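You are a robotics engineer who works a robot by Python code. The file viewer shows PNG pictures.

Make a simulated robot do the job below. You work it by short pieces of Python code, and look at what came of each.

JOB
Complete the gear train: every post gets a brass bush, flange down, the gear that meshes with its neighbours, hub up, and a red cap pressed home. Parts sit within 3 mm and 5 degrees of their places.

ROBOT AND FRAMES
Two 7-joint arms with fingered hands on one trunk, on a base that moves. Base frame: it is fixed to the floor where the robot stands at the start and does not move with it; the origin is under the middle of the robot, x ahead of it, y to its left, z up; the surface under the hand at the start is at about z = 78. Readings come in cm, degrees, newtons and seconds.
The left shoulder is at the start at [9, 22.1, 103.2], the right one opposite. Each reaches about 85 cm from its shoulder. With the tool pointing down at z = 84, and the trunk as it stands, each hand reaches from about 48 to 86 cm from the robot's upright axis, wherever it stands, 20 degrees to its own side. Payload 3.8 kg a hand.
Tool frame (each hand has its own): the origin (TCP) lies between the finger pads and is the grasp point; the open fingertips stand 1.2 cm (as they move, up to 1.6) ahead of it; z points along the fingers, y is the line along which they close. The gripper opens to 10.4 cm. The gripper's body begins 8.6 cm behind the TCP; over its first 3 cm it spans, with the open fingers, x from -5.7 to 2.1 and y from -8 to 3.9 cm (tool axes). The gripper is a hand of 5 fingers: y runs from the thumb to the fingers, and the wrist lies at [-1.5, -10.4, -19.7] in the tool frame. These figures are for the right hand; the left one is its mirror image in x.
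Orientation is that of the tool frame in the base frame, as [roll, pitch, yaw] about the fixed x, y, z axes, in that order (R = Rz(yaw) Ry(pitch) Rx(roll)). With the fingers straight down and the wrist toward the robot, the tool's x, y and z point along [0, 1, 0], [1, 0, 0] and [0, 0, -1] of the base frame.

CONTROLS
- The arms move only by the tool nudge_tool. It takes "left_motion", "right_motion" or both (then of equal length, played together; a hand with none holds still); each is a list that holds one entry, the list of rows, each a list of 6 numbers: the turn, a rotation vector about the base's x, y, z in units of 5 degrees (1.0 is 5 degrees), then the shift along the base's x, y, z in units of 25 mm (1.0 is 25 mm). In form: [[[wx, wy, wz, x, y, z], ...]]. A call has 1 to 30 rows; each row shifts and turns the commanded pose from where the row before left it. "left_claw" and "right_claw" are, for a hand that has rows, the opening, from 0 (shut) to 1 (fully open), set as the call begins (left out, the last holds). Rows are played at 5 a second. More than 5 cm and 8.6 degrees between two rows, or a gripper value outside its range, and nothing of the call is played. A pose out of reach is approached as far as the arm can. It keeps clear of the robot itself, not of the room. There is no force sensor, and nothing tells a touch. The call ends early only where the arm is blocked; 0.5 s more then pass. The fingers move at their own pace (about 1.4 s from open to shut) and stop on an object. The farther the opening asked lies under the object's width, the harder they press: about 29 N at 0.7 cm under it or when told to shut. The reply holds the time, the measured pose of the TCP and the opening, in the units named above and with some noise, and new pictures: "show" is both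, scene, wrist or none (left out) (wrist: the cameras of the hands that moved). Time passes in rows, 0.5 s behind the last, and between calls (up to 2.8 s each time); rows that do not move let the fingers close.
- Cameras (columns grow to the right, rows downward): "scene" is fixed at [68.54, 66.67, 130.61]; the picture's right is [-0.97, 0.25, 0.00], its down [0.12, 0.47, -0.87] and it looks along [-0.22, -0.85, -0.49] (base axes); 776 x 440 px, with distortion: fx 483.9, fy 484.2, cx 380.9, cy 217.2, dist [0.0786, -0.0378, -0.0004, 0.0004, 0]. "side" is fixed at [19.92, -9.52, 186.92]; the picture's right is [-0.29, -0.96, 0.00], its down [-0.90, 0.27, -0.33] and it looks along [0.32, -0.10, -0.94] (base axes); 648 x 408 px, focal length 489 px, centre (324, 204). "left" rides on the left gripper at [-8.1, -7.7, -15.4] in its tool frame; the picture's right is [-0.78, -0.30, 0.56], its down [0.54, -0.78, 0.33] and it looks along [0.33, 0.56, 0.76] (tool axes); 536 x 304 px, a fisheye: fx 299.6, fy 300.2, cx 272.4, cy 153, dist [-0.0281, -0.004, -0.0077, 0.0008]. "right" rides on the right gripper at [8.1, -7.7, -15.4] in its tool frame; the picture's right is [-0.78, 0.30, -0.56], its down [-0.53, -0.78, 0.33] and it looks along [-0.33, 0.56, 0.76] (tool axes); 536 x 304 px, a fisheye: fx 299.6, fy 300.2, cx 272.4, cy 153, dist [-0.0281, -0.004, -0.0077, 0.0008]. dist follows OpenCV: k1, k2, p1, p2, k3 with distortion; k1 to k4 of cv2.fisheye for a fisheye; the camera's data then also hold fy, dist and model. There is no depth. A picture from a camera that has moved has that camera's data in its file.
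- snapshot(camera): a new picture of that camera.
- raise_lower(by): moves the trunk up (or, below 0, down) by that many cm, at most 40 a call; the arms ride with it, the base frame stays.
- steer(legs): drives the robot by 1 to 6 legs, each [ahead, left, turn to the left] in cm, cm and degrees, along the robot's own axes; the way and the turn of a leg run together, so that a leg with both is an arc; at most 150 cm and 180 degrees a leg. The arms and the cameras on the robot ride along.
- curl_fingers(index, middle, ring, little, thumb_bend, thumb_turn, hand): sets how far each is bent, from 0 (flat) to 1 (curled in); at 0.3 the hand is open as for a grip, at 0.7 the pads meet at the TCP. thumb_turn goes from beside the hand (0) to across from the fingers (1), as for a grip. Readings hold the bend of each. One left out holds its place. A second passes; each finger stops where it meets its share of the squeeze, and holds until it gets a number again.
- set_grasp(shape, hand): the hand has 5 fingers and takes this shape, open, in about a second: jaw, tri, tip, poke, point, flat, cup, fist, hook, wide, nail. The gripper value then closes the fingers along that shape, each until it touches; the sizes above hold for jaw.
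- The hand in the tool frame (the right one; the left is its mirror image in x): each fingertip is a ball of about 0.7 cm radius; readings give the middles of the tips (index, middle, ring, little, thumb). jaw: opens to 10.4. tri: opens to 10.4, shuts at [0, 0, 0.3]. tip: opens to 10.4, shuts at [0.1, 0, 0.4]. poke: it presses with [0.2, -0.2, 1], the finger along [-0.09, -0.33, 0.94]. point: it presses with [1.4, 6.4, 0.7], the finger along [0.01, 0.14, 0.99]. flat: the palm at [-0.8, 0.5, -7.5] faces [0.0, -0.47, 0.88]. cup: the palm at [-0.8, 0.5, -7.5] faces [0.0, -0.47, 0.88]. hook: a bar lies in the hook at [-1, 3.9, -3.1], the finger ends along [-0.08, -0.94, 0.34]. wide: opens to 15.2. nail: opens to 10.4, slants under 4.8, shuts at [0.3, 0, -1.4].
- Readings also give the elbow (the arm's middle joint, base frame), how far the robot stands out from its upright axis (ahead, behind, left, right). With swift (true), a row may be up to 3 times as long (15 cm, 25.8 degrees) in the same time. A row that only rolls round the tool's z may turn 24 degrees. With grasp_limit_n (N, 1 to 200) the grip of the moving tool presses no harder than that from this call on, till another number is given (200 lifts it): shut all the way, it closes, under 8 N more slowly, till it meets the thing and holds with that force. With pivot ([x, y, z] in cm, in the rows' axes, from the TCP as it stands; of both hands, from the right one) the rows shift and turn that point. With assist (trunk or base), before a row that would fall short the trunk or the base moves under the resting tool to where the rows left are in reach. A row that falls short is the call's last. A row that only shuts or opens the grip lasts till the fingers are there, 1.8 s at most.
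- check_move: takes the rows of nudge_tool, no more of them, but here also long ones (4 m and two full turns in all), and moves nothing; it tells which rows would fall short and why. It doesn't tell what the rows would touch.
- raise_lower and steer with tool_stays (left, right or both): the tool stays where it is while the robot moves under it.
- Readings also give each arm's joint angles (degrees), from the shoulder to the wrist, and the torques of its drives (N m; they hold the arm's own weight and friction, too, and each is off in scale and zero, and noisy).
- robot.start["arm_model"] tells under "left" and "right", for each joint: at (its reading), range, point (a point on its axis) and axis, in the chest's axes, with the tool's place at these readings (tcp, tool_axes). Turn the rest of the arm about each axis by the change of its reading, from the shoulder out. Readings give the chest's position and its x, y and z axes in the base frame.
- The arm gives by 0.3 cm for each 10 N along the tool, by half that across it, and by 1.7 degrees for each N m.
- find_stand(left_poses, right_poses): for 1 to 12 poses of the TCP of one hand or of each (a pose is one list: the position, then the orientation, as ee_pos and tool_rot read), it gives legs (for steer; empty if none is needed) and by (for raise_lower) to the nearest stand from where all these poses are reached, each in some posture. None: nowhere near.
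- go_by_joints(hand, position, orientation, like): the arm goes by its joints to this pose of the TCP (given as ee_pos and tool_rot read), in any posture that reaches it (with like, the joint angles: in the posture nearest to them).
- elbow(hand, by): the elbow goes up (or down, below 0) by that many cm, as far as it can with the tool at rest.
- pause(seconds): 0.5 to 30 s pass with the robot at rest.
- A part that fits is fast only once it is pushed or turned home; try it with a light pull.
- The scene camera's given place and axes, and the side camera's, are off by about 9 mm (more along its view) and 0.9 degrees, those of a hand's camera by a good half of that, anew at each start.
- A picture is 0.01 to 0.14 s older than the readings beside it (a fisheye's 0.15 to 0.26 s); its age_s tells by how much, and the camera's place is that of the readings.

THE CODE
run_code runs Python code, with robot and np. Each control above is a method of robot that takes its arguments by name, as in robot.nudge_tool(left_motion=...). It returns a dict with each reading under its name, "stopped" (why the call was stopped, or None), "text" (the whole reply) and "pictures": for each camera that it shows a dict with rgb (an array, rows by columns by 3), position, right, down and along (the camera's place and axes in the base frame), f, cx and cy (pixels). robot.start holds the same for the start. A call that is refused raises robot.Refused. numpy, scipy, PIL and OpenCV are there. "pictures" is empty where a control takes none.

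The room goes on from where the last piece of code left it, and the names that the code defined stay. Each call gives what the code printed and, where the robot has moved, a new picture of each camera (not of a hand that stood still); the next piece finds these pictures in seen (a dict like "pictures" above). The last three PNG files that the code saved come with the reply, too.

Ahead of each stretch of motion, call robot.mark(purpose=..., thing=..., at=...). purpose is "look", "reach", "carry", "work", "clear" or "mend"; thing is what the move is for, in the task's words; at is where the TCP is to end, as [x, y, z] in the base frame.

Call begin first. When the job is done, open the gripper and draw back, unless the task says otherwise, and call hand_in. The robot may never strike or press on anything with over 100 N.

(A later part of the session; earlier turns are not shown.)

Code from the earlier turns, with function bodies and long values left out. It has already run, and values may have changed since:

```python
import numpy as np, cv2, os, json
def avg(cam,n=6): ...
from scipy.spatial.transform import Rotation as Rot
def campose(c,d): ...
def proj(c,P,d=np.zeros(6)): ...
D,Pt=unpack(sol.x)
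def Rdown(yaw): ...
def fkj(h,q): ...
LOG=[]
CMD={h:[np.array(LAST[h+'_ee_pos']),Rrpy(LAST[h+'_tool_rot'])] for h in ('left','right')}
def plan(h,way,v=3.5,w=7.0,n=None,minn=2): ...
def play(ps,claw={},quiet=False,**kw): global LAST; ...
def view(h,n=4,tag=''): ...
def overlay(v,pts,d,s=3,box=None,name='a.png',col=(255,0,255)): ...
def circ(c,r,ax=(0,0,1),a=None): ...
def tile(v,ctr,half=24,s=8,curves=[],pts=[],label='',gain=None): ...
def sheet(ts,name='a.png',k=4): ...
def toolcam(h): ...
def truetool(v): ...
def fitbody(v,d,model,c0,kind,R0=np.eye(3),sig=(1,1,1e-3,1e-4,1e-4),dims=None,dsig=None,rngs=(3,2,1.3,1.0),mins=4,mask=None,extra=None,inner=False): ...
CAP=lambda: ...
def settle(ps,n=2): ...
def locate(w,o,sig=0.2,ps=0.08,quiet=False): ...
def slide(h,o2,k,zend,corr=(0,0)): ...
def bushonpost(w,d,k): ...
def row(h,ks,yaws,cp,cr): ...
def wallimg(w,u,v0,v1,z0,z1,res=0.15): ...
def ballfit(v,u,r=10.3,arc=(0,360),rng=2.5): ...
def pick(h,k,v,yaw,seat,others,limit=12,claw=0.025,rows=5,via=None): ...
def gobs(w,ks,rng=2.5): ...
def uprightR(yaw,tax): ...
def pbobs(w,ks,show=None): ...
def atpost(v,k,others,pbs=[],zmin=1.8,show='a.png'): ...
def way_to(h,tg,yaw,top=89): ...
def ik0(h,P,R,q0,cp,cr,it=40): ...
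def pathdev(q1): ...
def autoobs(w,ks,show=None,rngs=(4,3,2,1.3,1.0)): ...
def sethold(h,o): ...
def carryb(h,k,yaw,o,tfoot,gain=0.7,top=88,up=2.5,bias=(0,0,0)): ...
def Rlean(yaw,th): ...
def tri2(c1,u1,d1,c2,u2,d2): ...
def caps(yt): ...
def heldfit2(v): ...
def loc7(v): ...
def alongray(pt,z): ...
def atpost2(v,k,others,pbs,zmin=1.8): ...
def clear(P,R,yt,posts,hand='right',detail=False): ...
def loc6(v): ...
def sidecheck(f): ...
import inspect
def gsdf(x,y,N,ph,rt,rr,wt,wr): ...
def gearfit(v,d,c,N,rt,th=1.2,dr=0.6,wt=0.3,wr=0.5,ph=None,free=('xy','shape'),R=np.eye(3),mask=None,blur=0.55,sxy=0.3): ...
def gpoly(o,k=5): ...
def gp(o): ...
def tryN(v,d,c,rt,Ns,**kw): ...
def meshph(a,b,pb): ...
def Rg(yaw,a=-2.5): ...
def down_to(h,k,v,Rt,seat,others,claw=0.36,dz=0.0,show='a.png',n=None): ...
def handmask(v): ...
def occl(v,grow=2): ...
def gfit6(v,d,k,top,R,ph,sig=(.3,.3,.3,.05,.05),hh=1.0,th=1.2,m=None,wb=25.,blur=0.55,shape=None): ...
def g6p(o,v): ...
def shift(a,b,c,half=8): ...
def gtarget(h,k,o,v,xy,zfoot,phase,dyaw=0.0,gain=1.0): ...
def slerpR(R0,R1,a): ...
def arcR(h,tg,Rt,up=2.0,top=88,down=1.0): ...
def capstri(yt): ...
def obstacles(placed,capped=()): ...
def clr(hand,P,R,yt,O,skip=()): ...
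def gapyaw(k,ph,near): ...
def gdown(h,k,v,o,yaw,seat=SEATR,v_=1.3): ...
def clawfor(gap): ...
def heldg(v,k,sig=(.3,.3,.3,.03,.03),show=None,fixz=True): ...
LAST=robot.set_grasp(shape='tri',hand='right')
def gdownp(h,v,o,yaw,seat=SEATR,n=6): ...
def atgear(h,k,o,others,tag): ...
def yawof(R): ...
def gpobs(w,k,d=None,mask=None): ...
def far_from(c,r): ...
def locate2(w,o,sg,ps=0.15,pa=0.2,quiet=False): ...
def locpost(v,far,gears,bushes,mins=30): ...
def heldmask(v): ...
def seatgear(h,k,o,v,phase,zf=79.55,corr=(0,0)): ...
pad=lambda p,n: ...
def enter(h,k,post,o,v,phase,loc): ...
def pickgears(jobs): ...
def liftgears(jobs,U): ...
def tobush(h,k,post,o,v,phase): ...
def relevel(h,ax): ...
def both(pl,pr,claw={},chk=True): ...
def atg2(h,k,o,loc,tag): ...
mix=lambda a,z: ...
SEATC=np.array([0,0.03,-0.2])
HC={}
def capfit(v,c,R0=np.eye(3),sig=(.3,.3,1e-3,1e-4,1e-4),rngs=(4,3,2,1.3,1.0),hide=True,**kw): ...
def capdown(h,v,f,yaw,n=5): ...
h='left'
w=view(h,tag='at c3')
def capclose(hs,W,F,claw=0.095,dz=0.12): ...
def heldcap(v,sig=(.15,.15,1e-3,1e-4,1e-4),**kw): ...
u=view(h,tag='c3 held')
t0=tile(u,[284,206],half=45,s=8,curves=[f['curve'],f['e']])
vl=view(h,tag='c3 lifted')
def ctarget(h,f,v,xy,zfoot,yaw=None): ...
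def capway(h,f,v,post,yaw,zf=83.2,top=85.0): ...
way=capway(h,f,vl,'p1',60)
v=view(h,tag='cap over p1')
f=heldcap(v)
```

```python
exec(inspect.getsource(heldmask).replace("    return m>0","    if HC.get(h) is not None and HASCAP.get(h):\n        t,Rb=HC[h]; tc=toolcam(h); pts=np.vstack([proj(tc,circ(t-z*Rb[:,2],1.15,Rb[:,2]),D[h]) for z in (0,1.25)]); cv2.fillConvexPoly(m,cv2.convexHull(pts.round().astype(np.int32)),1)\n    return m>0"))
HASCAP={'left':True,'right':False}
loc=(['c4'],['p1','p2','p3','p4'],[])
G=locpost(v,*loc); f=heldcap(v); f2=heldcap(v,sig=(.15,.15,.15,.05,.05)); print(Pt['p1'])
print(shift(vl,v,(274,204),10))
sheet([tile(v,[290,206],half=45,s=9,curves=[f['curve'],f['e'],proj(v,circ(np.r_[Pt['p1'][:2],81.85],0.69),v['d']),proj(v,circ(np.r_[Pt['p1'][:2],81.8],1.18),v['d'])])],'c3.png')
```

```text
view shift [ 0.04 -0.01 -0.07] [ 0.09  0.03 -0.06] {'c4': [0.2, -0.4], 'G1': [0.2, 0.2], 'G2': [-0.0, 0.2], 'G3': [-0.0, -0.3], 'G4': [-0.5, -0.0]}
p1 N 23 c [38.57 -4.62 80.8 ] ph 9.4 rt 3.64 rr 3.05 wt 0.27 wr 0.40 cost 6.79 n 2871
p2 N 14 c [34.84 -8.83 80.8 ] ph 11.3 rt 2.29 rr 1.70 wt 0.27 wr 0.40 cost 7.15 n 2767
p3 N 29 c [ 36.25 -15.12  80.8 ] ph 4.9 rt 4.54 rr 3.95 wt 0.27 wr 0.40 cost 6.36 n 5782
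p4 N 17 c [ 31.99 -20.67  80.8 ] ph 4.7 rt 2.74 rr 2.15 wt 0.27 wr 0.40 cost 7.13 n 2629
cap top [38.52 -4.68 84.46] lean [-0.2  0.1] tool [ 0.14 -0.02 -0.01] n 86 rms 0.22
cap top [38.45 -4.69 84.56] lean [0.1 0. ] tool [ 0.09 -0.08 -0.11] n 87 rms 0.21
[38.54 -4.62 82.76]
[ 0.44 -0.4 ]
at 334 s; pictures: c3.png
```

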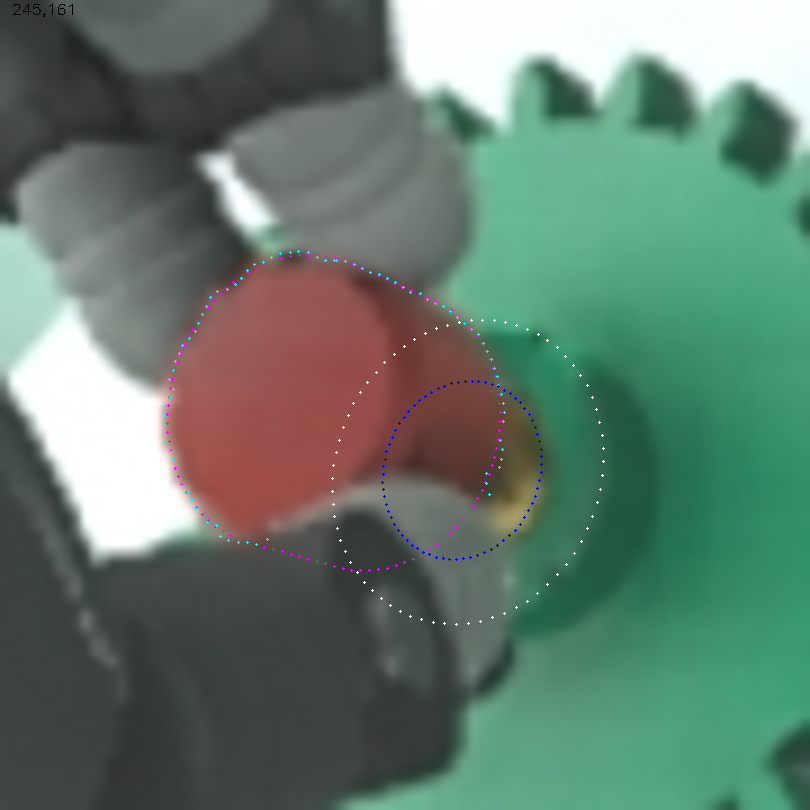

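```python
def force(h,r,r0):
    """force on the hand (N, base axes) from the change in the drives' torques"""
    cr=np.array(r['chest axes']).T; p,R,pts,J=fkj(h,np.array(r[h+'_joint angles'],float))
    A=(cr@J[:3]).T/100; dt=np.array(r[h+'_joint torques'])-r0[h+'_joint torques']; w=1/np.array([.5,.6,.35,.4,.15,.15,.1])
    return -np.linalg.lstsq(A*w[:,None],dt*w,rcond=None)[0]
print('test',force('left',LOG[-3][0],LOG[-2][0]).round(1))
def capstep(h,post,f,v,zf,fr=(0.3,0.55,0.8,1.0),centre=True,ns=1):
    tg,Rt=ctarget(h,f,v,Pt[post] if centre else f['foot'],zf); dz=CMD[h][0][2]-tg[2]; print('shift',(tg-CMD[h][0]).round(2))
    return play({h:settle([(tg+[0,0,dz*(1-a)],Rt) for a in fr],ns)})
R0_={'left':{k:x for k,x in LAST.items() if k!='pictures'}}
r=capstep(h,'p1',f,v,82.3,fr=(0.2,0.42,0.62,0.82,1.0)); print('F',force(h,r,R0_[h]).round(1))
v1=view(h,tag='cap on p1'); G=locpost(v1,*loc); f=heldcap(v1); print(shift(v,v1,(274,204),10))
sheet([tile(v1,[290,206],half=45,s=9,curves=[f['curve'],proj(v1,circ(np.r_[Pt['p1'][:2],81.8],1.18),v1['d'])])],'c4.png')
```

```text
test [-1.6  0.6  4.8]
shift [ 0.02  0.06 -0.93]
t=334.9 left pos [38.43, -4.71, 83.36] rot [-179.9, 0.1, 60.1] err [-0.15 -0.02 -0.04] gap 1.3 q [91.4, 56.1, -74.8, 132.7, 55.4, -76.0, 56.3]
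   tips [-0.95, 1.18, 0.41] [0.87, 1.3, 0.26] [-0.09, -1.5, 0.32] tq [10.56, 0.08, 7.9, 1.92, -0.59, 0.35, 0.01] chest [-4.9, -6.88, 104.3]
F [-0.1  0.1  0.2]
view shift [-0.01  0.04 -0.02] [ 0.02 -0.01 -0.11] {'c4': [0.1, -0.2], 'G1': [0.2, 0.5], 'G2': [-0.1, 0.1], 'G3': [0.0, -0.3], 'G4': [-0.3, 0.0]}
p1 N 23 c [38.58 -4.64 80.8 ] ph 9.4 rt 3.64 rr 3.05 wt 0.27 wr 0.40 cost 6.63 n 3007
p2 N 14 c [34.82 -8.82 80.8 ] ph 12.6 rt 2.29 rr 1.70 wt 0.27 wr 0.40 cost 7.19 n 3015
p3 N 29 c [ 36.26 -15.11  80.8 ] ph 4.8 rt 4.54 rr 3.95 wt 0.27 wr 0.40 cost 6.32 n 6176
p4 N 17 c [ 32.01 -20.65  80.8 ] ph 4.8 rt 2.74 rr 2.15 wt 0.27 wr 0.40 cost 7.09 n 2754
cap top [38.59 -4.61 83.58] lean [-0.1 -0. ] tool [ 0.15  0.01 -0.01] n 85 rms 0.25
[-0.42  0.17]
at 335 s; pictures: scene, left, side, c4.png
```

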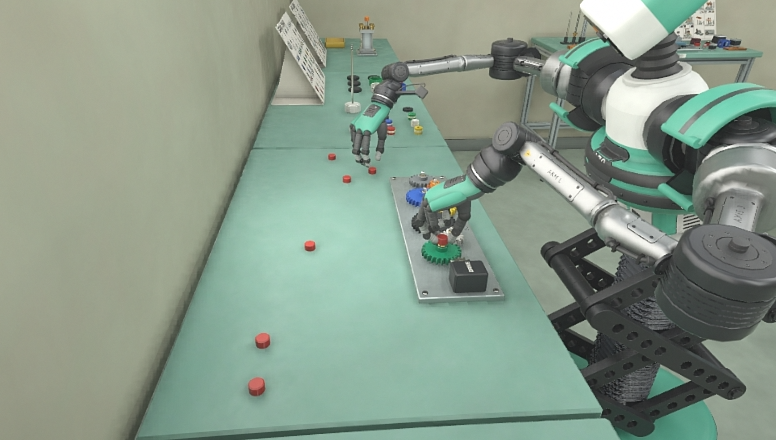

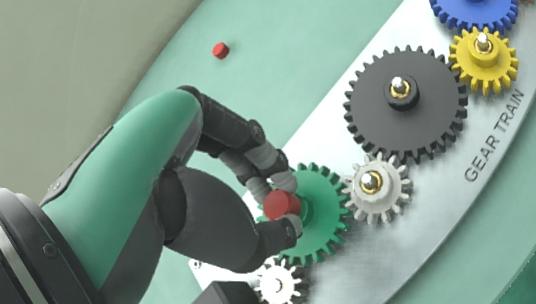

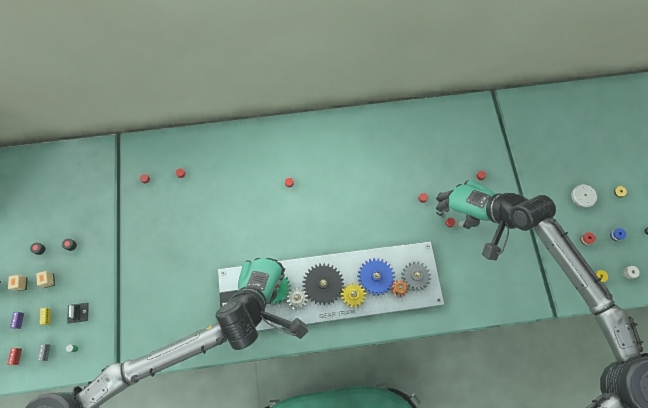

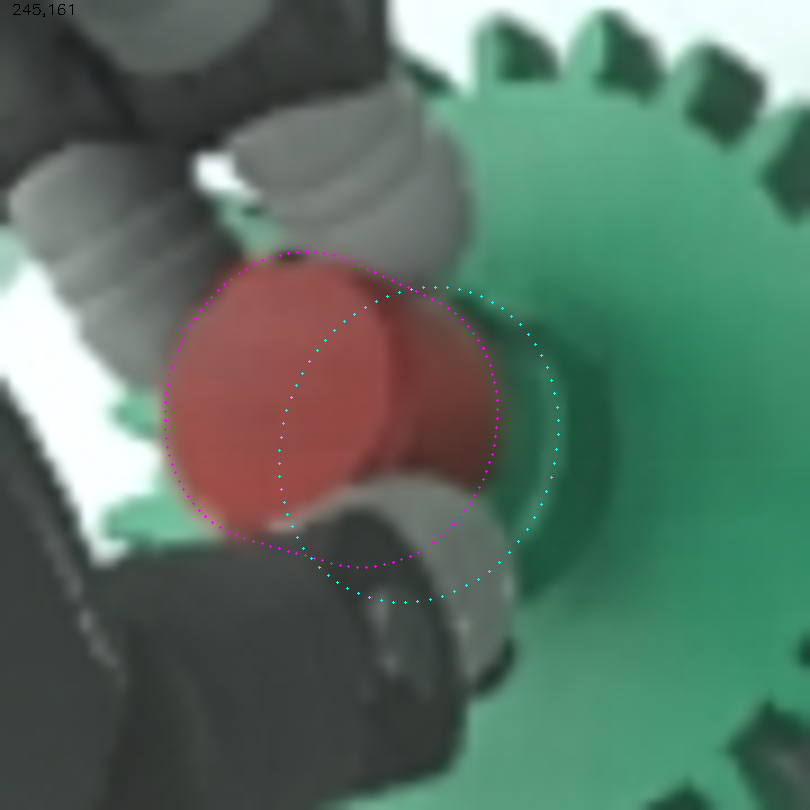

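```python
def capz(v,post,z0=83.2):
    f=fitbody(v,v['d'],CAP,np.r_[Pt[post][:2],z0],'red',sig=(.02,.02,.6,1e-4,1e-4),rngs=(5,3,2,1.3,1)); P,R=truetool(v)
    print('cap on',post,f['c'].round(2),'tool',(R.T@(f['c']-P)).round(2),'n',f['n'],round(f['rms'],2)); return f
def push(h,dz,fr=(0.35,0.7,1.0),ns=1,claw=None):
    p,R=CMD[h]; r=play({h:settle([(p-[0,0,dz*a],R) for a in fr],ns)},{h:claw}); print('F',force(h,r,R0_[h]).round(1)); return r
capz(v1,'p1',83.6)
robot.mark(purpose='work',thing='red cap',at=[38.5,-4.7,82.6])
r=push(h,0.65)
v2=view(h,tag='cap pressed 1'); G=locpost(v2,[],['p1','p2','p3'],[]); f=capz(v2,'p1')
sheet([tile(v2,[290,206],half=45,s=9,curves=[f['curve'],proj(v2,circ(np.r_[Pt['p1'][:2],81.8],1.18),v2['d'])])],'c5.png')
```

```text
cap on p1 [38.53 -4.62 83.66] tool [ 0.11 -0.03 -0.09] n 86 0.2
t=335.7 left pos [38.42, -4.66, 83.0] rot [179.9, 0.0, 60.0] err [-0.16  0.03  0.25] gap 1.31 q [90.8, 56.2, -75.1, 132.8, 54.4, -75.5, 56.4]
   tips [-0.95, 1.18, 0.41] [0.87, 1.3, 0.26] [-0.09, -1.5, 0.32] tq [9.02, -0.43, 6.12, 1.33, -0.16, -0.02, -0.09] chest [-4.88, -6.82, 104.31]
F [-0.1  0.   4.8]
view shift [-0.02  0.03 -0.02] [-0.05  0.03 -0.15] {'G1': [0.3, 0.3], 'G2': [-0.3, -0.1], 'G3': [0.0, -0.1]}
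p1 N 23 c [38.59 -4.63 80.8 ] ph 9.3 rt 3.64 rr 3.05 wt 0.27 wr 0.40 cost 6.66 n 3028
p2 N 14 c [34.81 -8.83 80.8 ] ph 12.2 rt 2.29 rr 1.70 wt 0.27 wr 0.40 cost 7.25 n 3112
p3 N 29 c [ 36.26 -15.13  80.8 ] ph 4.8 rt 4.54 rr 3.95 wt 0.27 wr 0.40 cost 6.39 n 6320
cap on p1 [38.53 -4.6  83.3 ] tool [ 0.13 -0.   -0.1 ] n 87 0.2
at 336 s; pictures: scene, left, side, c5.png
```

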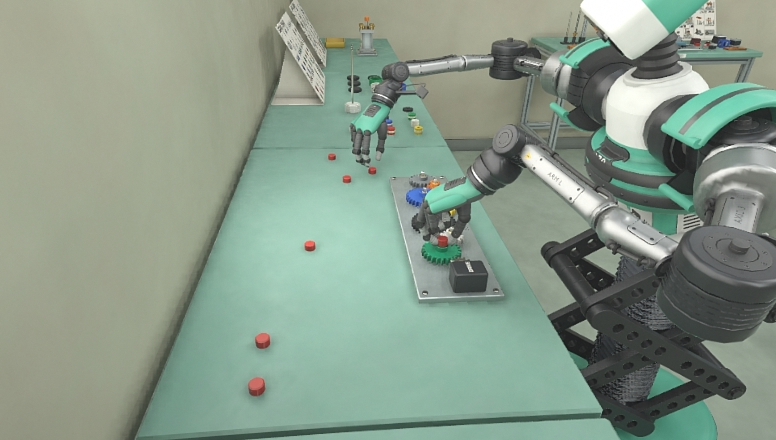

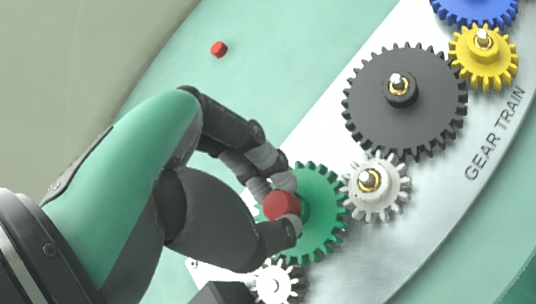

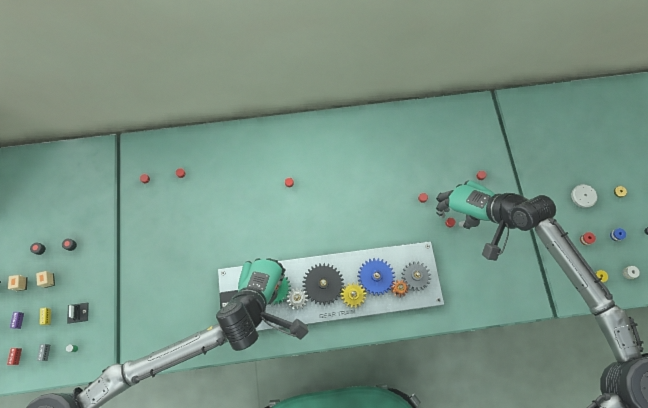

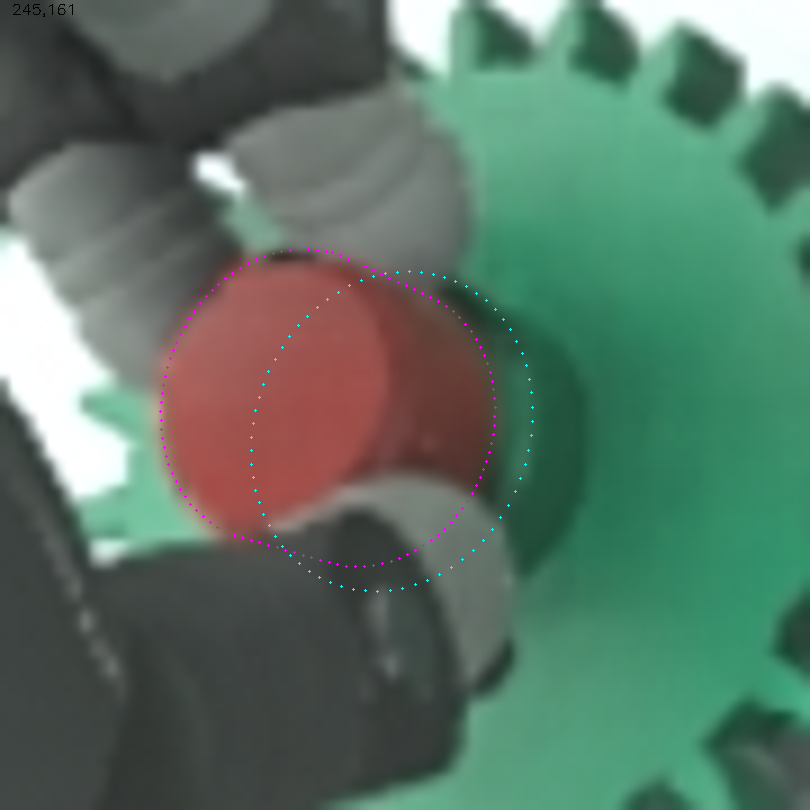

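```python
r=push(h,0.7)
v3=view(h,tag='cap pressed 2'); G=locpost(v3,[],['p1','p2','p3'],[]); f=capz(v3,'p1')
sheet([tile(x_,[290,206],half=45,s=9,curves=[proj(x_,circ(np.r_[Pt['p1'][:2],81.8],1.18),x_['d'])]) for x_ in (v2,v3)],'c6.png')
```

```text
t=336.9 left pos [38.62, -4.85, 82.82] rot [179.6, 0.2, 60.1] err [ 0.04 -0.16  0.77] gap 1.34 q [90.3, 56.0, -75.3, 132.6, 53.5, -75.1, 56.6]
   tips [-0.76, 0.92, 0.26] [0.92, 1.15, 0.17] [-0.02, -1.64, 0.34] tq [5.79, -0.34, 2.11, 1.43, 0.51, -0.65, -0.1] chest [-4.92, -6.82, 104.31]
F [ 0.4  0.2 13.9]
view shift [0.03 0.01 0.04] [-0.  -0.  -0.1] {'G1': [0.2, 0.2], 'G2': [-0.2, -0.1], 'G3': [0.0, -0.1]}
p1 N 23 c [38.55 -4.62 80.8 ] ph 9.2 rt 3.64 rr 3.05 wt 0.27 wr 0.40 cost 6.63 n 3128
p2 N 14 c [34.8  -8.81 80.8 ] ph 10.5 rt 2.29 rr 1.70 wt 0.27 wr 0.40 cost 7.18 n 3230
p3 N 29 c [ 36.25 -15.11  80.8 ] ph 4.9 rt 4.54 rr 3.95 wt 0.27 wr 0.40 cost 6.29 n 6503
cap on p1 [38.54 -4.61 83.23] tool [ 0.15 -0.15 -0.33] n 87 0.12
at 337 s; pictures: scene, side, c6.png
```

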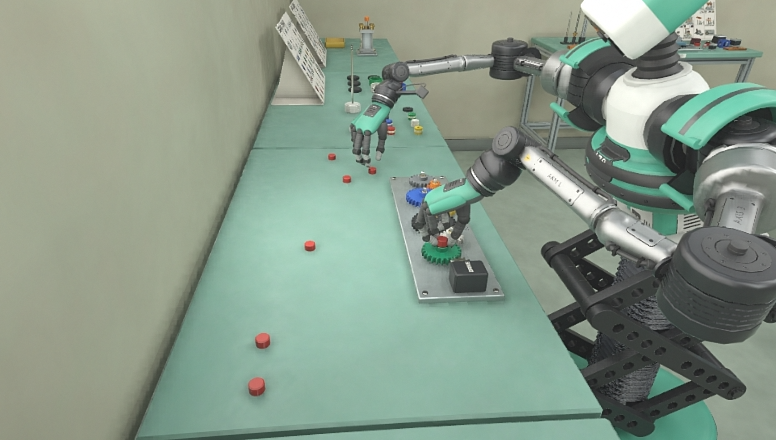

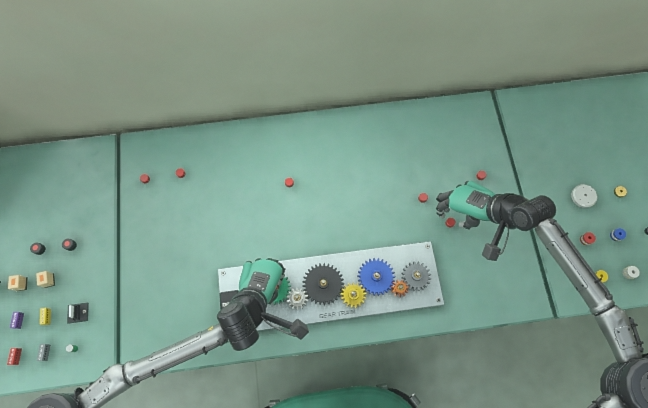

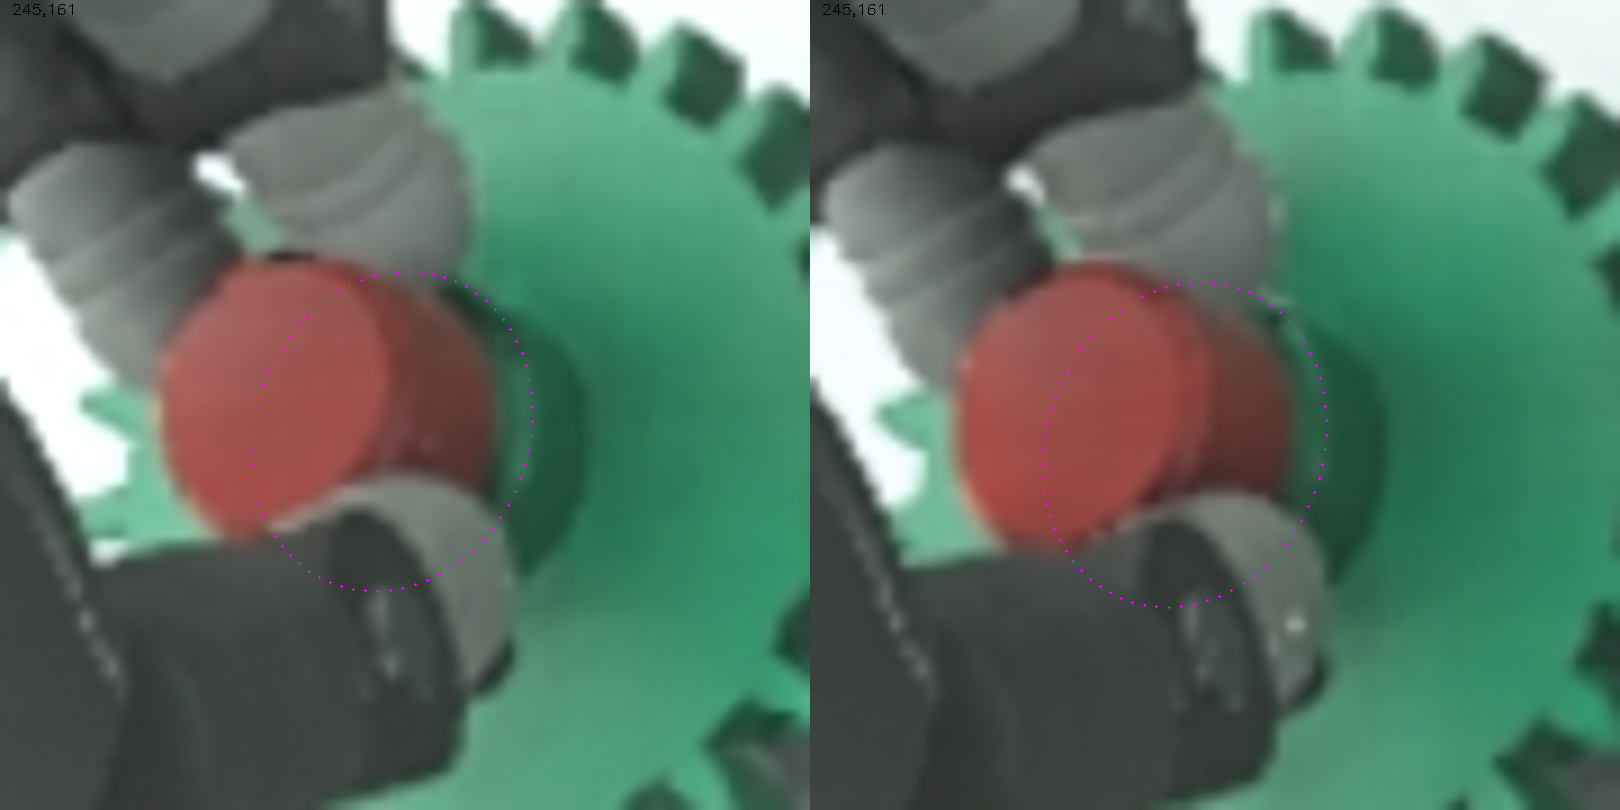

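```python
r=push(h,0.6)
v4=view(h,tag='cap pressed 3'); G=locpost(v4,[],['p1','p2','p3'],[]); f=capz(v4,'p1'); lag=r['left_ee_pos'][2]-CMD[h][0][2]; print('lag',lag)
sheet([tile(x_,[290,206],half=45,s=9,curves=[proj(x_,circ(np.r_[Pt['p1'][:2],81.8],1.18),x_['d'])]) for x_ in (v3,v4)],'c7.png')
```

```text
t=337.8 left pos [38.63, -4.88, 82.55] rot [179.1, 0.0, 60.1] err [ 0.05 -0.19  1.1 ] gap 1.39 q [89.9, 56.1, -75.4, 132.7, 52.7, -74.7, 56.6]
   tips [-0.81, 0.87, 0.27] [0.81, 1.14, 0.13] [0.01, -1.71, 0.31] tq [2.22, 0.75, -1.38, 0.88, 1.21, -1.09, -0.15] chest [-5.05, -6.77, 104.27]
F [-0.   0.7 23. ]
view shift [0.   0.08 0.02] [-0.04  0.   -0.04] {'G1': [0.2, 0.3], 'G2': [-0.5, -0.2], 'G3': [0.2, -0.1]}
p1 N 23 c [38.56 -4.65 80.8 ] ph 9.4 rt 3.64 rr 3.05 wt 0.27 wr 0.40 cost 6.70 n 3162
p2 N 14 c [34.79 -8.84 80.8 ] ph 10.0 rt 2.29 rr 1.70 wt 0.27 wr 0.40 cost 7.18 n 3284
p3 N 29 c [ 36.27 -15.13  80.8 ] ph 4.9 rt 4.54 rr 3.95 wt 0.27 wr 0.40 cost 6.29 n 6621
cap on p1 [38.54 -4.64 83.23] tool [ 0.19 -0.21 -0.47] n 88 0.17
lag 1.0989799719928044
at 338 s; pictures: scene, side, c7.png
```

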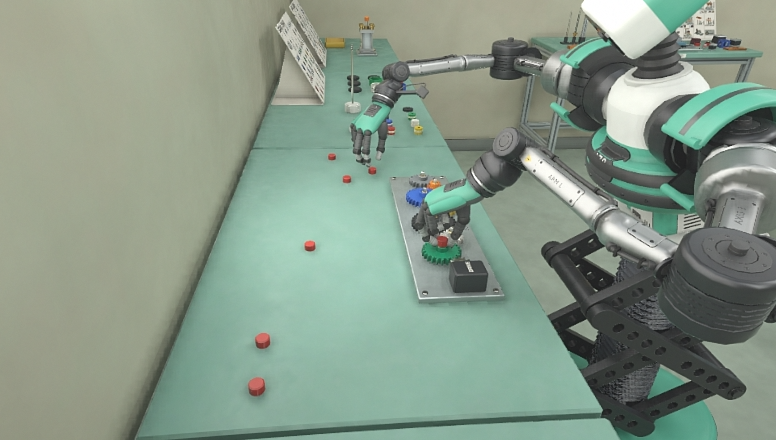

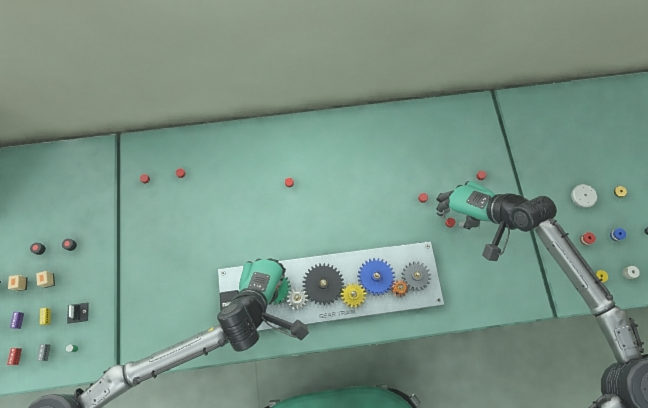

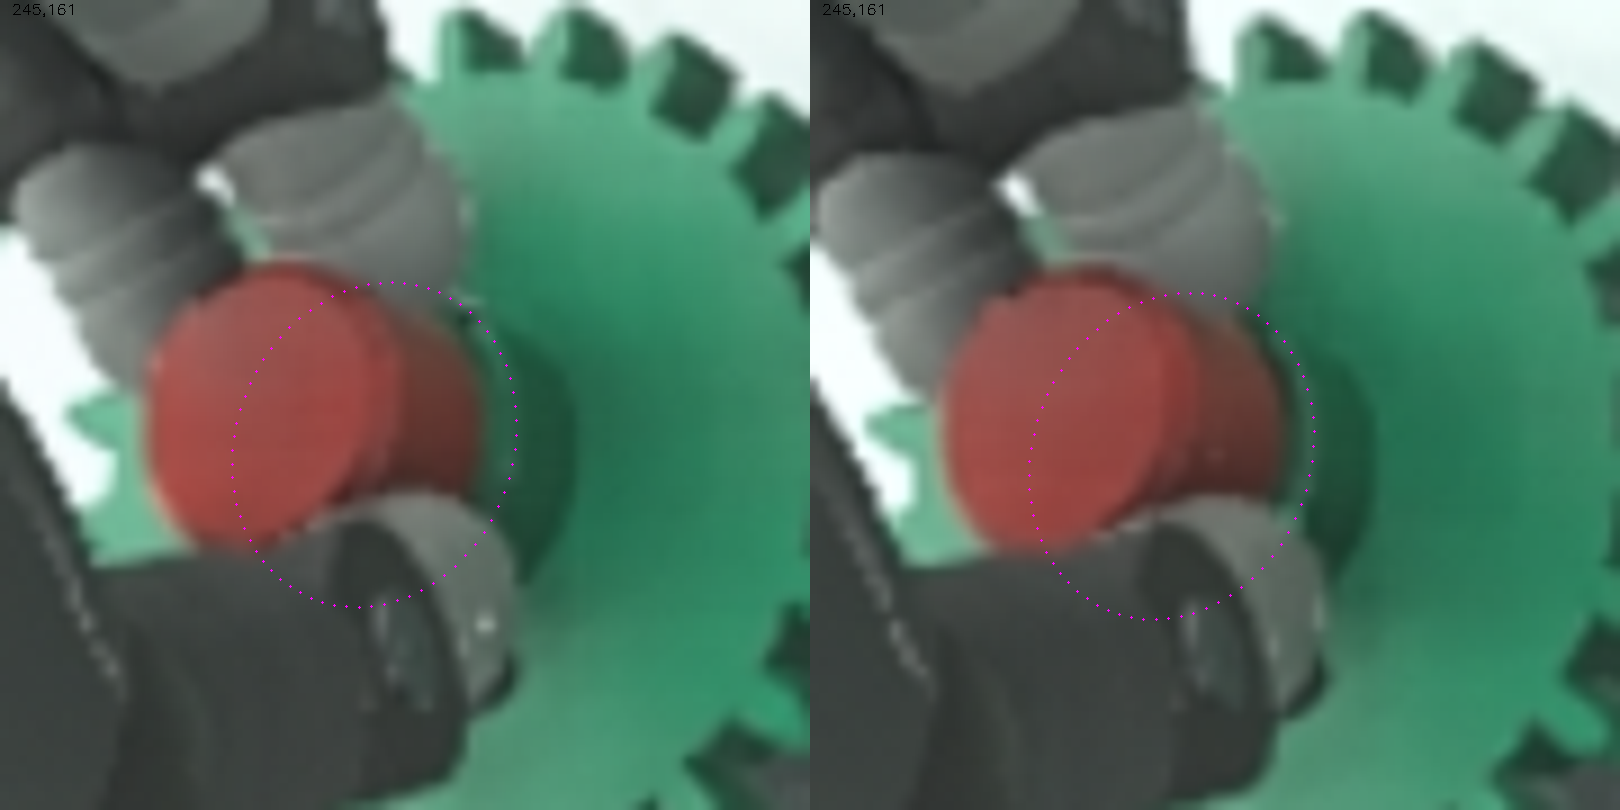

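```python
print(CMD[h][0])
r=push(h,CMD[h][0][2]-83.25,fr=(0.35,0.7,0.9,1.0),ns=1)
v5=view(h,tag='cap pulled'); G=locpost(v5,[],['p1','p2','p3'],[]); f=capz(v5,'p1')
sheet([tile(x_,[290,206],half=45,s=9,curves=[proj(x_,circ(np.r_[Pt['p1'][:2],81.8],1.18),x_['d'])]) for x_ in (v4,v5)],'c8.png')
```

```text
[38.58 -4.69 81.45]
t=339.3 left pos [38.56, -4.81, 83.0] rot [-179.9, 0.1, 60.0] err [-0.02 -0.12 -0.25] gap 1.26 q [92.4, 56.3, -76.3, 133.0, 55.1, -75.3, 56.9]
   tips [-0.89, 1.08, 0.35] [0.87, 1.28, 0.29] [-0.12, -1.52, 0.24] tq [12.81, -0.2, 10.72, 2.4, -0.8, 0.63, 0.04] chest [-4.62, -6.78, 104.12]
F [ 1.5 -1.  -7.3]
view shift [ 0.02  0.02 -0.04] [-0.02  0.02 -0.06] {'G1': [0.3, 0.2], 'G2': [-0.4, -0.1], 'G3': [0.1, -0.1]}
p1 N 23 c [38.57 -4.62 80.8 ] ph 9.6 rt 3.64 rr 3.05 wt 0.27 wr 0.40 cost 6.65 n 3056
p2 N 14 c [34.8  -8.82 80.8 ] ph 12.4 rt 2.29 rr 1.70 wt 0.27 wr 0.40 cost 7.22 n 3141
p3 N 29 c [ 36.27 -15.13  80.8 ] ph 4.8 rt 4.54 rr 3.95 wt 0.27 wr 0.40 cost 6.37 n 6405
cap on p1 [38.54 -4.61 83.2 ] tool [ 0.15 -0.06 -0.11] n 87 0.19
at 339 s; pictures: scene, left, side, c8.png
```

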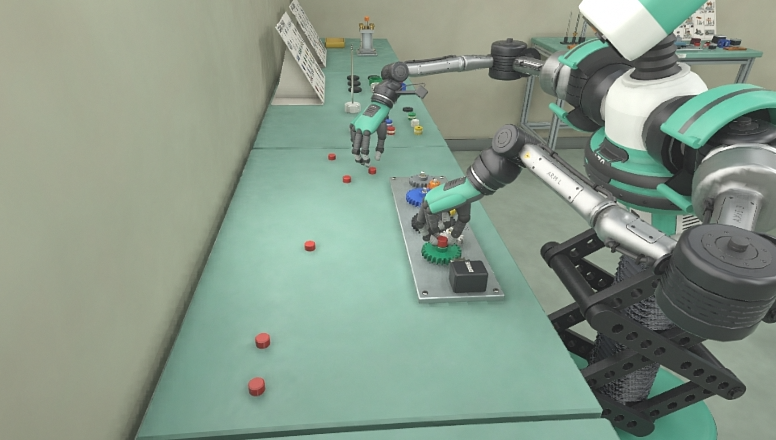

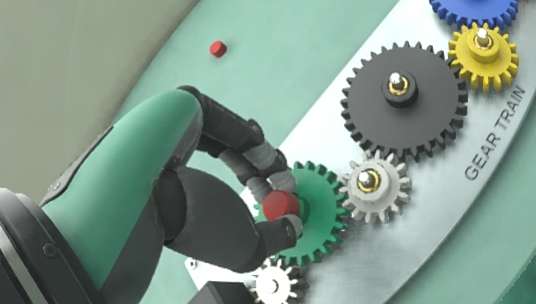

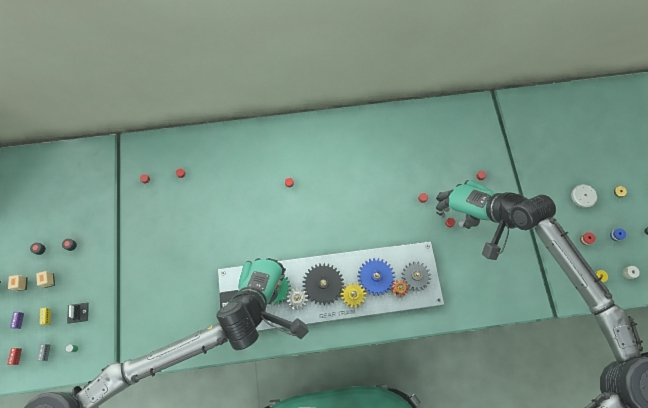

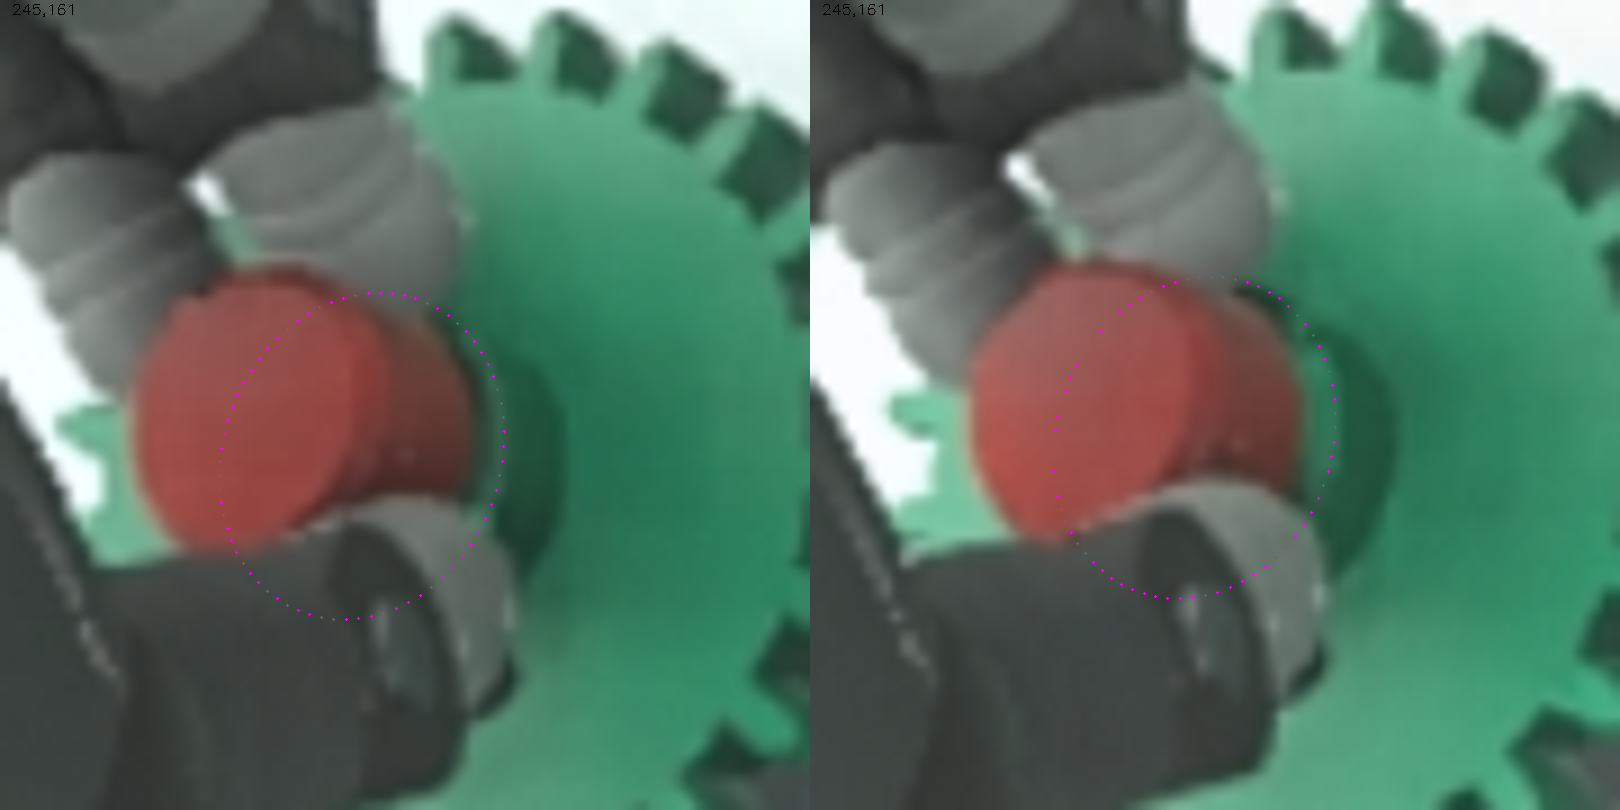

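```python
CAPPED=['p1']
def leave(h,k,yaw,top=86.0):
    """way from a capped post to above the loose cap k"""
    p,R=CMD[h]; tg=np.r_[Pt[k][:2],82.0]; y0=yawof(R); d=tg[:2]-p[:2]; L=np.linalg.norm(d)
    mix=lambda a,z:(np.r_[p[:2]+d*a,z],y0+(yaw-y0)*a)
    return [(p+[0,0,2.2],None),mix(min(0.35,6/L),top),mix(1-3.5/L,84.0),(tg,yaw)]
def letgo(h):
    robot.mark(purpose='clear',thing='red cap',at=(CMD[h][0]+[0,0,2.2]).round(1).tolist())
    p,R=CMD[h]; r=play({h:[(p-[0,0,0.2],R)]},{h:0.3},quiet=True); HASCAP[h]=False; return r
letgo('left')
robot.mark(purpose='reach',thing='red cap',at=[61.9,-14.5,79.2])
r=play({'left':settle(plan('left',leave('left','c4',60)))})
def overcap(h,k,lm=[]):
    v=view(h,tag='over '+k); locate(v,autoobs(v,[k]+lm,rngs=(5,3,2,1.3,1))); return v,capfit(v,Pt[k])
W={};F={}
W['left'],F['left']=overcap('left','c4'); W['right'],F['right']=overcap('right','c6',['c7'])
sc=avg('scene',6); sheet([tile(sc,[440,240],half=30,s=14)],'c9.png')
```

```text
t=342.8 left pos [61.77, -14.57, 81.84] rot [-179.9, 0.1, 60.1] err [-0.1  -0.02 -0.16] gap 3.14 q [97.0, 18.3, -75.7, 64.0, 61.5, -62.1, 26.2]
   tips [-0.95, 2.29, 0.41] [0.78, 2.22, 0.38] [0.0, -2.32, 0.32] tq [17.4, -0.98, 7.31, 3.27, -0.31, 0.65, 0.01] chest [-4.7, -6.69, 104.19]
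view shift [-0.08 -0.01 -0.05] [-0.03  0.05 -0.01] {'c4': [0.0, 0.0]}
cap top [ 61.87 -14.55  79.35] lean [0. 0.] tool [0.07 0.   2.67] n 101 rms 0.10
view shift [ 0.02 -0.02 -0.06] [ 0.03 -0.06 -0.04] {'c6': [0.0, 0.1], 'c7': [-0.0, -0.1]}
cap top [ 41.43 -47.46  79.35] lean [0. 0.] tool [ 0.08 -0.17  2.53] n 97 rms 0.10
at 343 s; pictures: scene, left, side, c9.png
```

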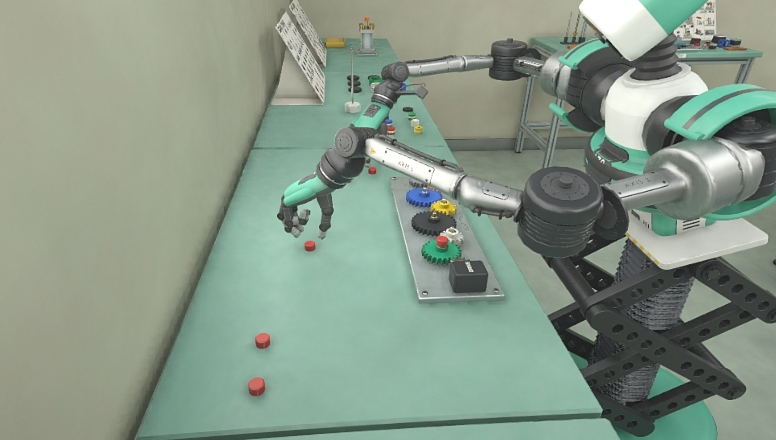

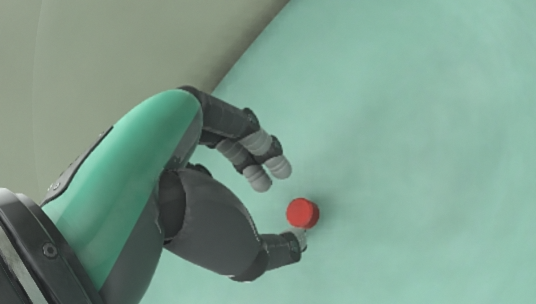

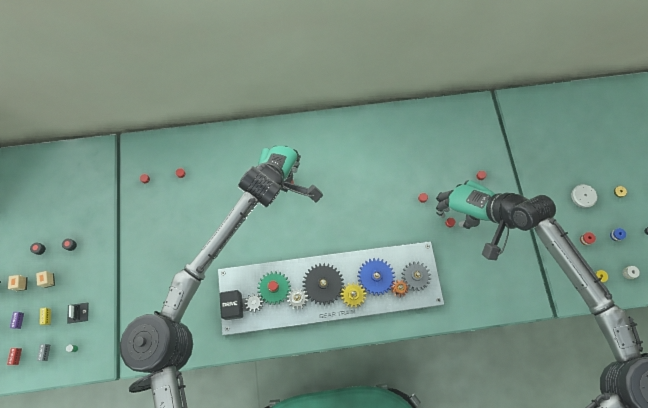

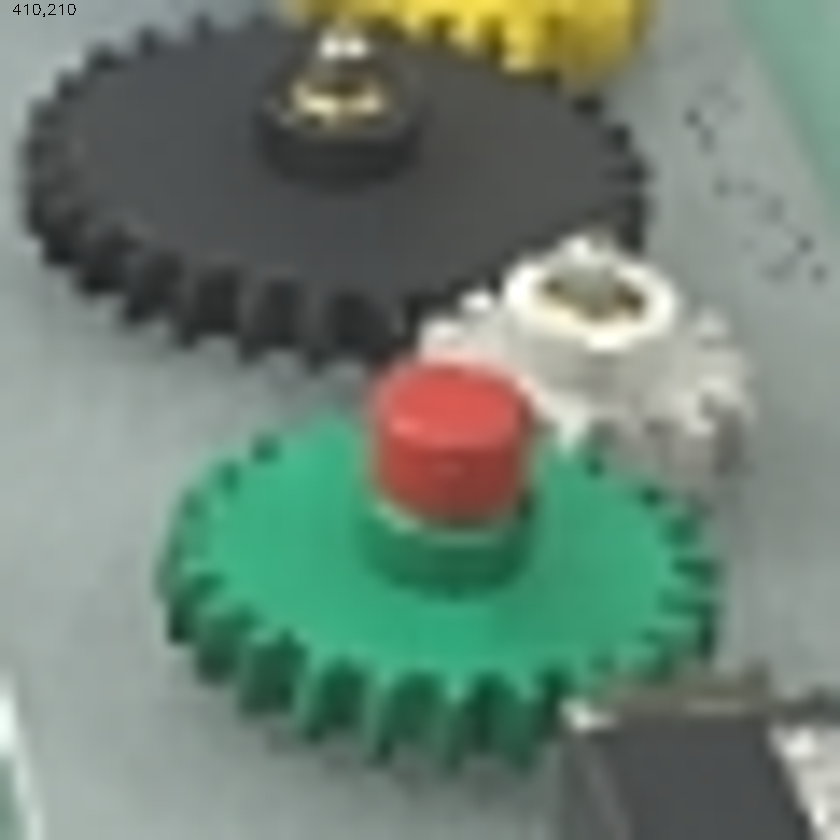

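```python
def pickcaps(jobs,W,F):
    """jobs: hand -> (cap, yaw)"""
    r=play({hh:settle(capdown(hh,W[hh],F[hh],j[1]),1) for hh,j in jobs.items()}); assert not r['stopped']
    def look(hh,k,tag,f,fixed):
        w=view(hh,tag=tag+' '+k); w['d']=D[hh].copy()
        if fixed: locate(w,autoobs(w,[k],rngs=(5,3,2,1.3,1)),quiet=True)
        else: w['d']=W[hh]['d']
        return w,capfit(w,f['c'])
    for hh,j in jobs.items(): W[hh],F[hh]=look(hh,j[0],'at',F[hh],True)
    r=capclose(list(jobs),W,F); U={}
    for hh,j in jobs.items():
        U[hh],F[hh]=look(hh,j[0],'held',F[hh],False); t,Rb=F[hh]['tool']
        # the fingertips stand on the bench, so the depth is known
        zt={'left':-0.05,'right':-0.12}[hh]; pc,_=campose(toolcam(hh),D[hh]); HC[hh]=(pc+(t-pc)*(zt-pc[2])/(t[2]-pc[2]),Rb); HASCAP[hh]=True
        assert 0.95<r[hh+'_finger_gap']<1.9 and abs(HC[hh][0][0])<0.3
    return U
def liftcaps(jobs,U,W,F):
    r=play({hh:settle([(CMD[hh][0]+[0,0,z],CMD[hh][1]) for z in (0.3,0.9,1.5,1.8)],2) for hh in jobs}); ts=[]
    for hh,j in jobs.items():
        v=view(hh,tag=j[0]+' lifted'); v['d']=D[hh].copy(); W[hh]=v; F[hh]=heldcap(v); print(hh,'moved',(F[hh]['tool'][0]-HC[hh][0]).round(2)); HC[hh]=F[hh]['tool']; Pt.pop(j[0])
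        ts.append(tile(v,F[hh]['curve'].mean(0),half=45,s=6,curves=[F[hh]['curve'],F[hh]['e']]))
    sheet(ts,'lift2.png')
jobs={'left':('c4',60),'right':('c6',125)}
U=pickcaps(jobs,W,F)
robot.mark(purpose='carry',thing='red caps',at=[30.4,-30.8,83.0])
liftcaps(jobs,U,W,F)
```

```text
t=344.5 left pos [61.83, -14.57, 79.14] rot [-179.9, 0.1, 60.2] err [-0.04 -0.09  0.01] gap 3.19 q [95.2, 18.3, -77.9, 63.3, 61.0, -58.9, 26.8]
   tips [-0.95, 2.29, 0.41] [0.78, 2.22, 0.38] [0.0, -2.32, 0.32] tq [16.61, -2.21, 6.62, 2.44, -0.05, 0.2, -0.08] chest [-4.72, -6.83, 104.17]
t=344.5 right pos [41.2, -47.55, 79.14] rot [179.9, 0.2, 125.0] err [-0.01 -0.04 -0.14] gap 3.12 q [103.0, 76.1, -92.6, 96.2, 106.7, -50.8, -31.3]
   tips [0.88, 2.26, 0.45] [-0.87, 2.34, 0.39] [0.06, -2.41, 0.29] tq [11.73, 1.01, 9.02, -1.16, 0.2, 0.39, 0.02] chest [-4.72, -6.83, 104.17]
cap top [ 61.87 -14.55  79.35] lean [-0.  0.] tool [0.06 0.1  0.11] n 113 rms 0.20
cap top [ 41.43 -47.46  79.35] lean [-0. -0.] tool [-0.14  0.12 -0.04] n 106 rms 0.11
t=345.8 left pos [61.77, -14.47, 79.17] rot [179.9, 0.1, 60.2] err [-0.17 -0.01  0.16] gap 1.63 q [95.1, 18.4, -78.0, 63.5, 60.8, -58.7, 27.1]
   tips [-0.92, 1.5, 0.23] [1.04, 1.49, 0.33] [-0.13, -1.01, 0.15] tq [16.19, -1.44, 6.44, 2.77, -0.04, 0.21, -0.05] chest [-4.72, -6.83, 104.16]
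t=345.8 right pos [41.32, -47.58, 79.19] rot [179.8, 0.2, 125.0] err [-0.01 -0.02  0.03] gap 1.29 q [102.8, 75.7, -92.5, 95.8, 106.8, -50.7, -31.4]
   tips [0.87, 1.22, 0.36] [-0.95, 1.29, 0.3] [0.01, -1.26, 0.17] tq [10.85, 0.59, 9.1, -1.27, 0.22, 0.47, -0.02] chest [-4.72, -6.83, 104.16]
cap top [ 62.12 -14.7   79.35] lean [-0.  0.] tool [ 0.08  0.44 -0.13] n 83 rms 0.19
cap top [ 41.69 -47.4   79.35] lean [-0.  0.] tool [-0.15  0.17 -0.14] n 81 rms 0.09
t=347.1 left pos [61.79, -14.52, 80.76] rot [-179.9, 0.1, 60.2] err [-0.15 -0.06 -0.05] gap 1.59 q [96.3, 18.4, -77.0, 63.8, 61.4, -60.6, 26.7]
   tips [-0.87, 1.38, 0.27] [0.87, 1.5, 0.32] [0.06, -1.12, 0.21] tq [18.12, -1.97, 8.02, 2.8, -0.2, 0.57, -0.05] chest [-4.67, -6.86, 104.16]
t=347.1 right pos [41.55, -47.56, 80.84] rot [179.9, 0.2, 125.0] err [ 0.22  0.   -0.12] gap 1.29 q [104.0, 75.9, -91.2, 96.1, 106.7, -53.1, -30.4]
   tips [0.87, 1.33, 0.34] [-0.87, 1.44, 0.36] [0.03, -1.5, 0.29] tq [12.7, 0.1, 10.74, -1.33, 0.22, 0.72, -0.06] chest [-4.67, -6.86, 104.16]
cap top [ 62.13 -14.56  81.07] lean [ 0.1 -0.1] tool [ 0.12  0.32 -0.05] n 86 rms 0.18
left moved [ 0.   -0.16 -0.  ]
cap top [ 41.48 -47.59  81.01] lean [0.  0.1] tool [-0.1   0.06 -0.12] n 84 rms 0.12
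right moved [ 0.07 -0.12 -0.  ]
at 347 s; pictures: scene, right, left, side, lift2.png
```

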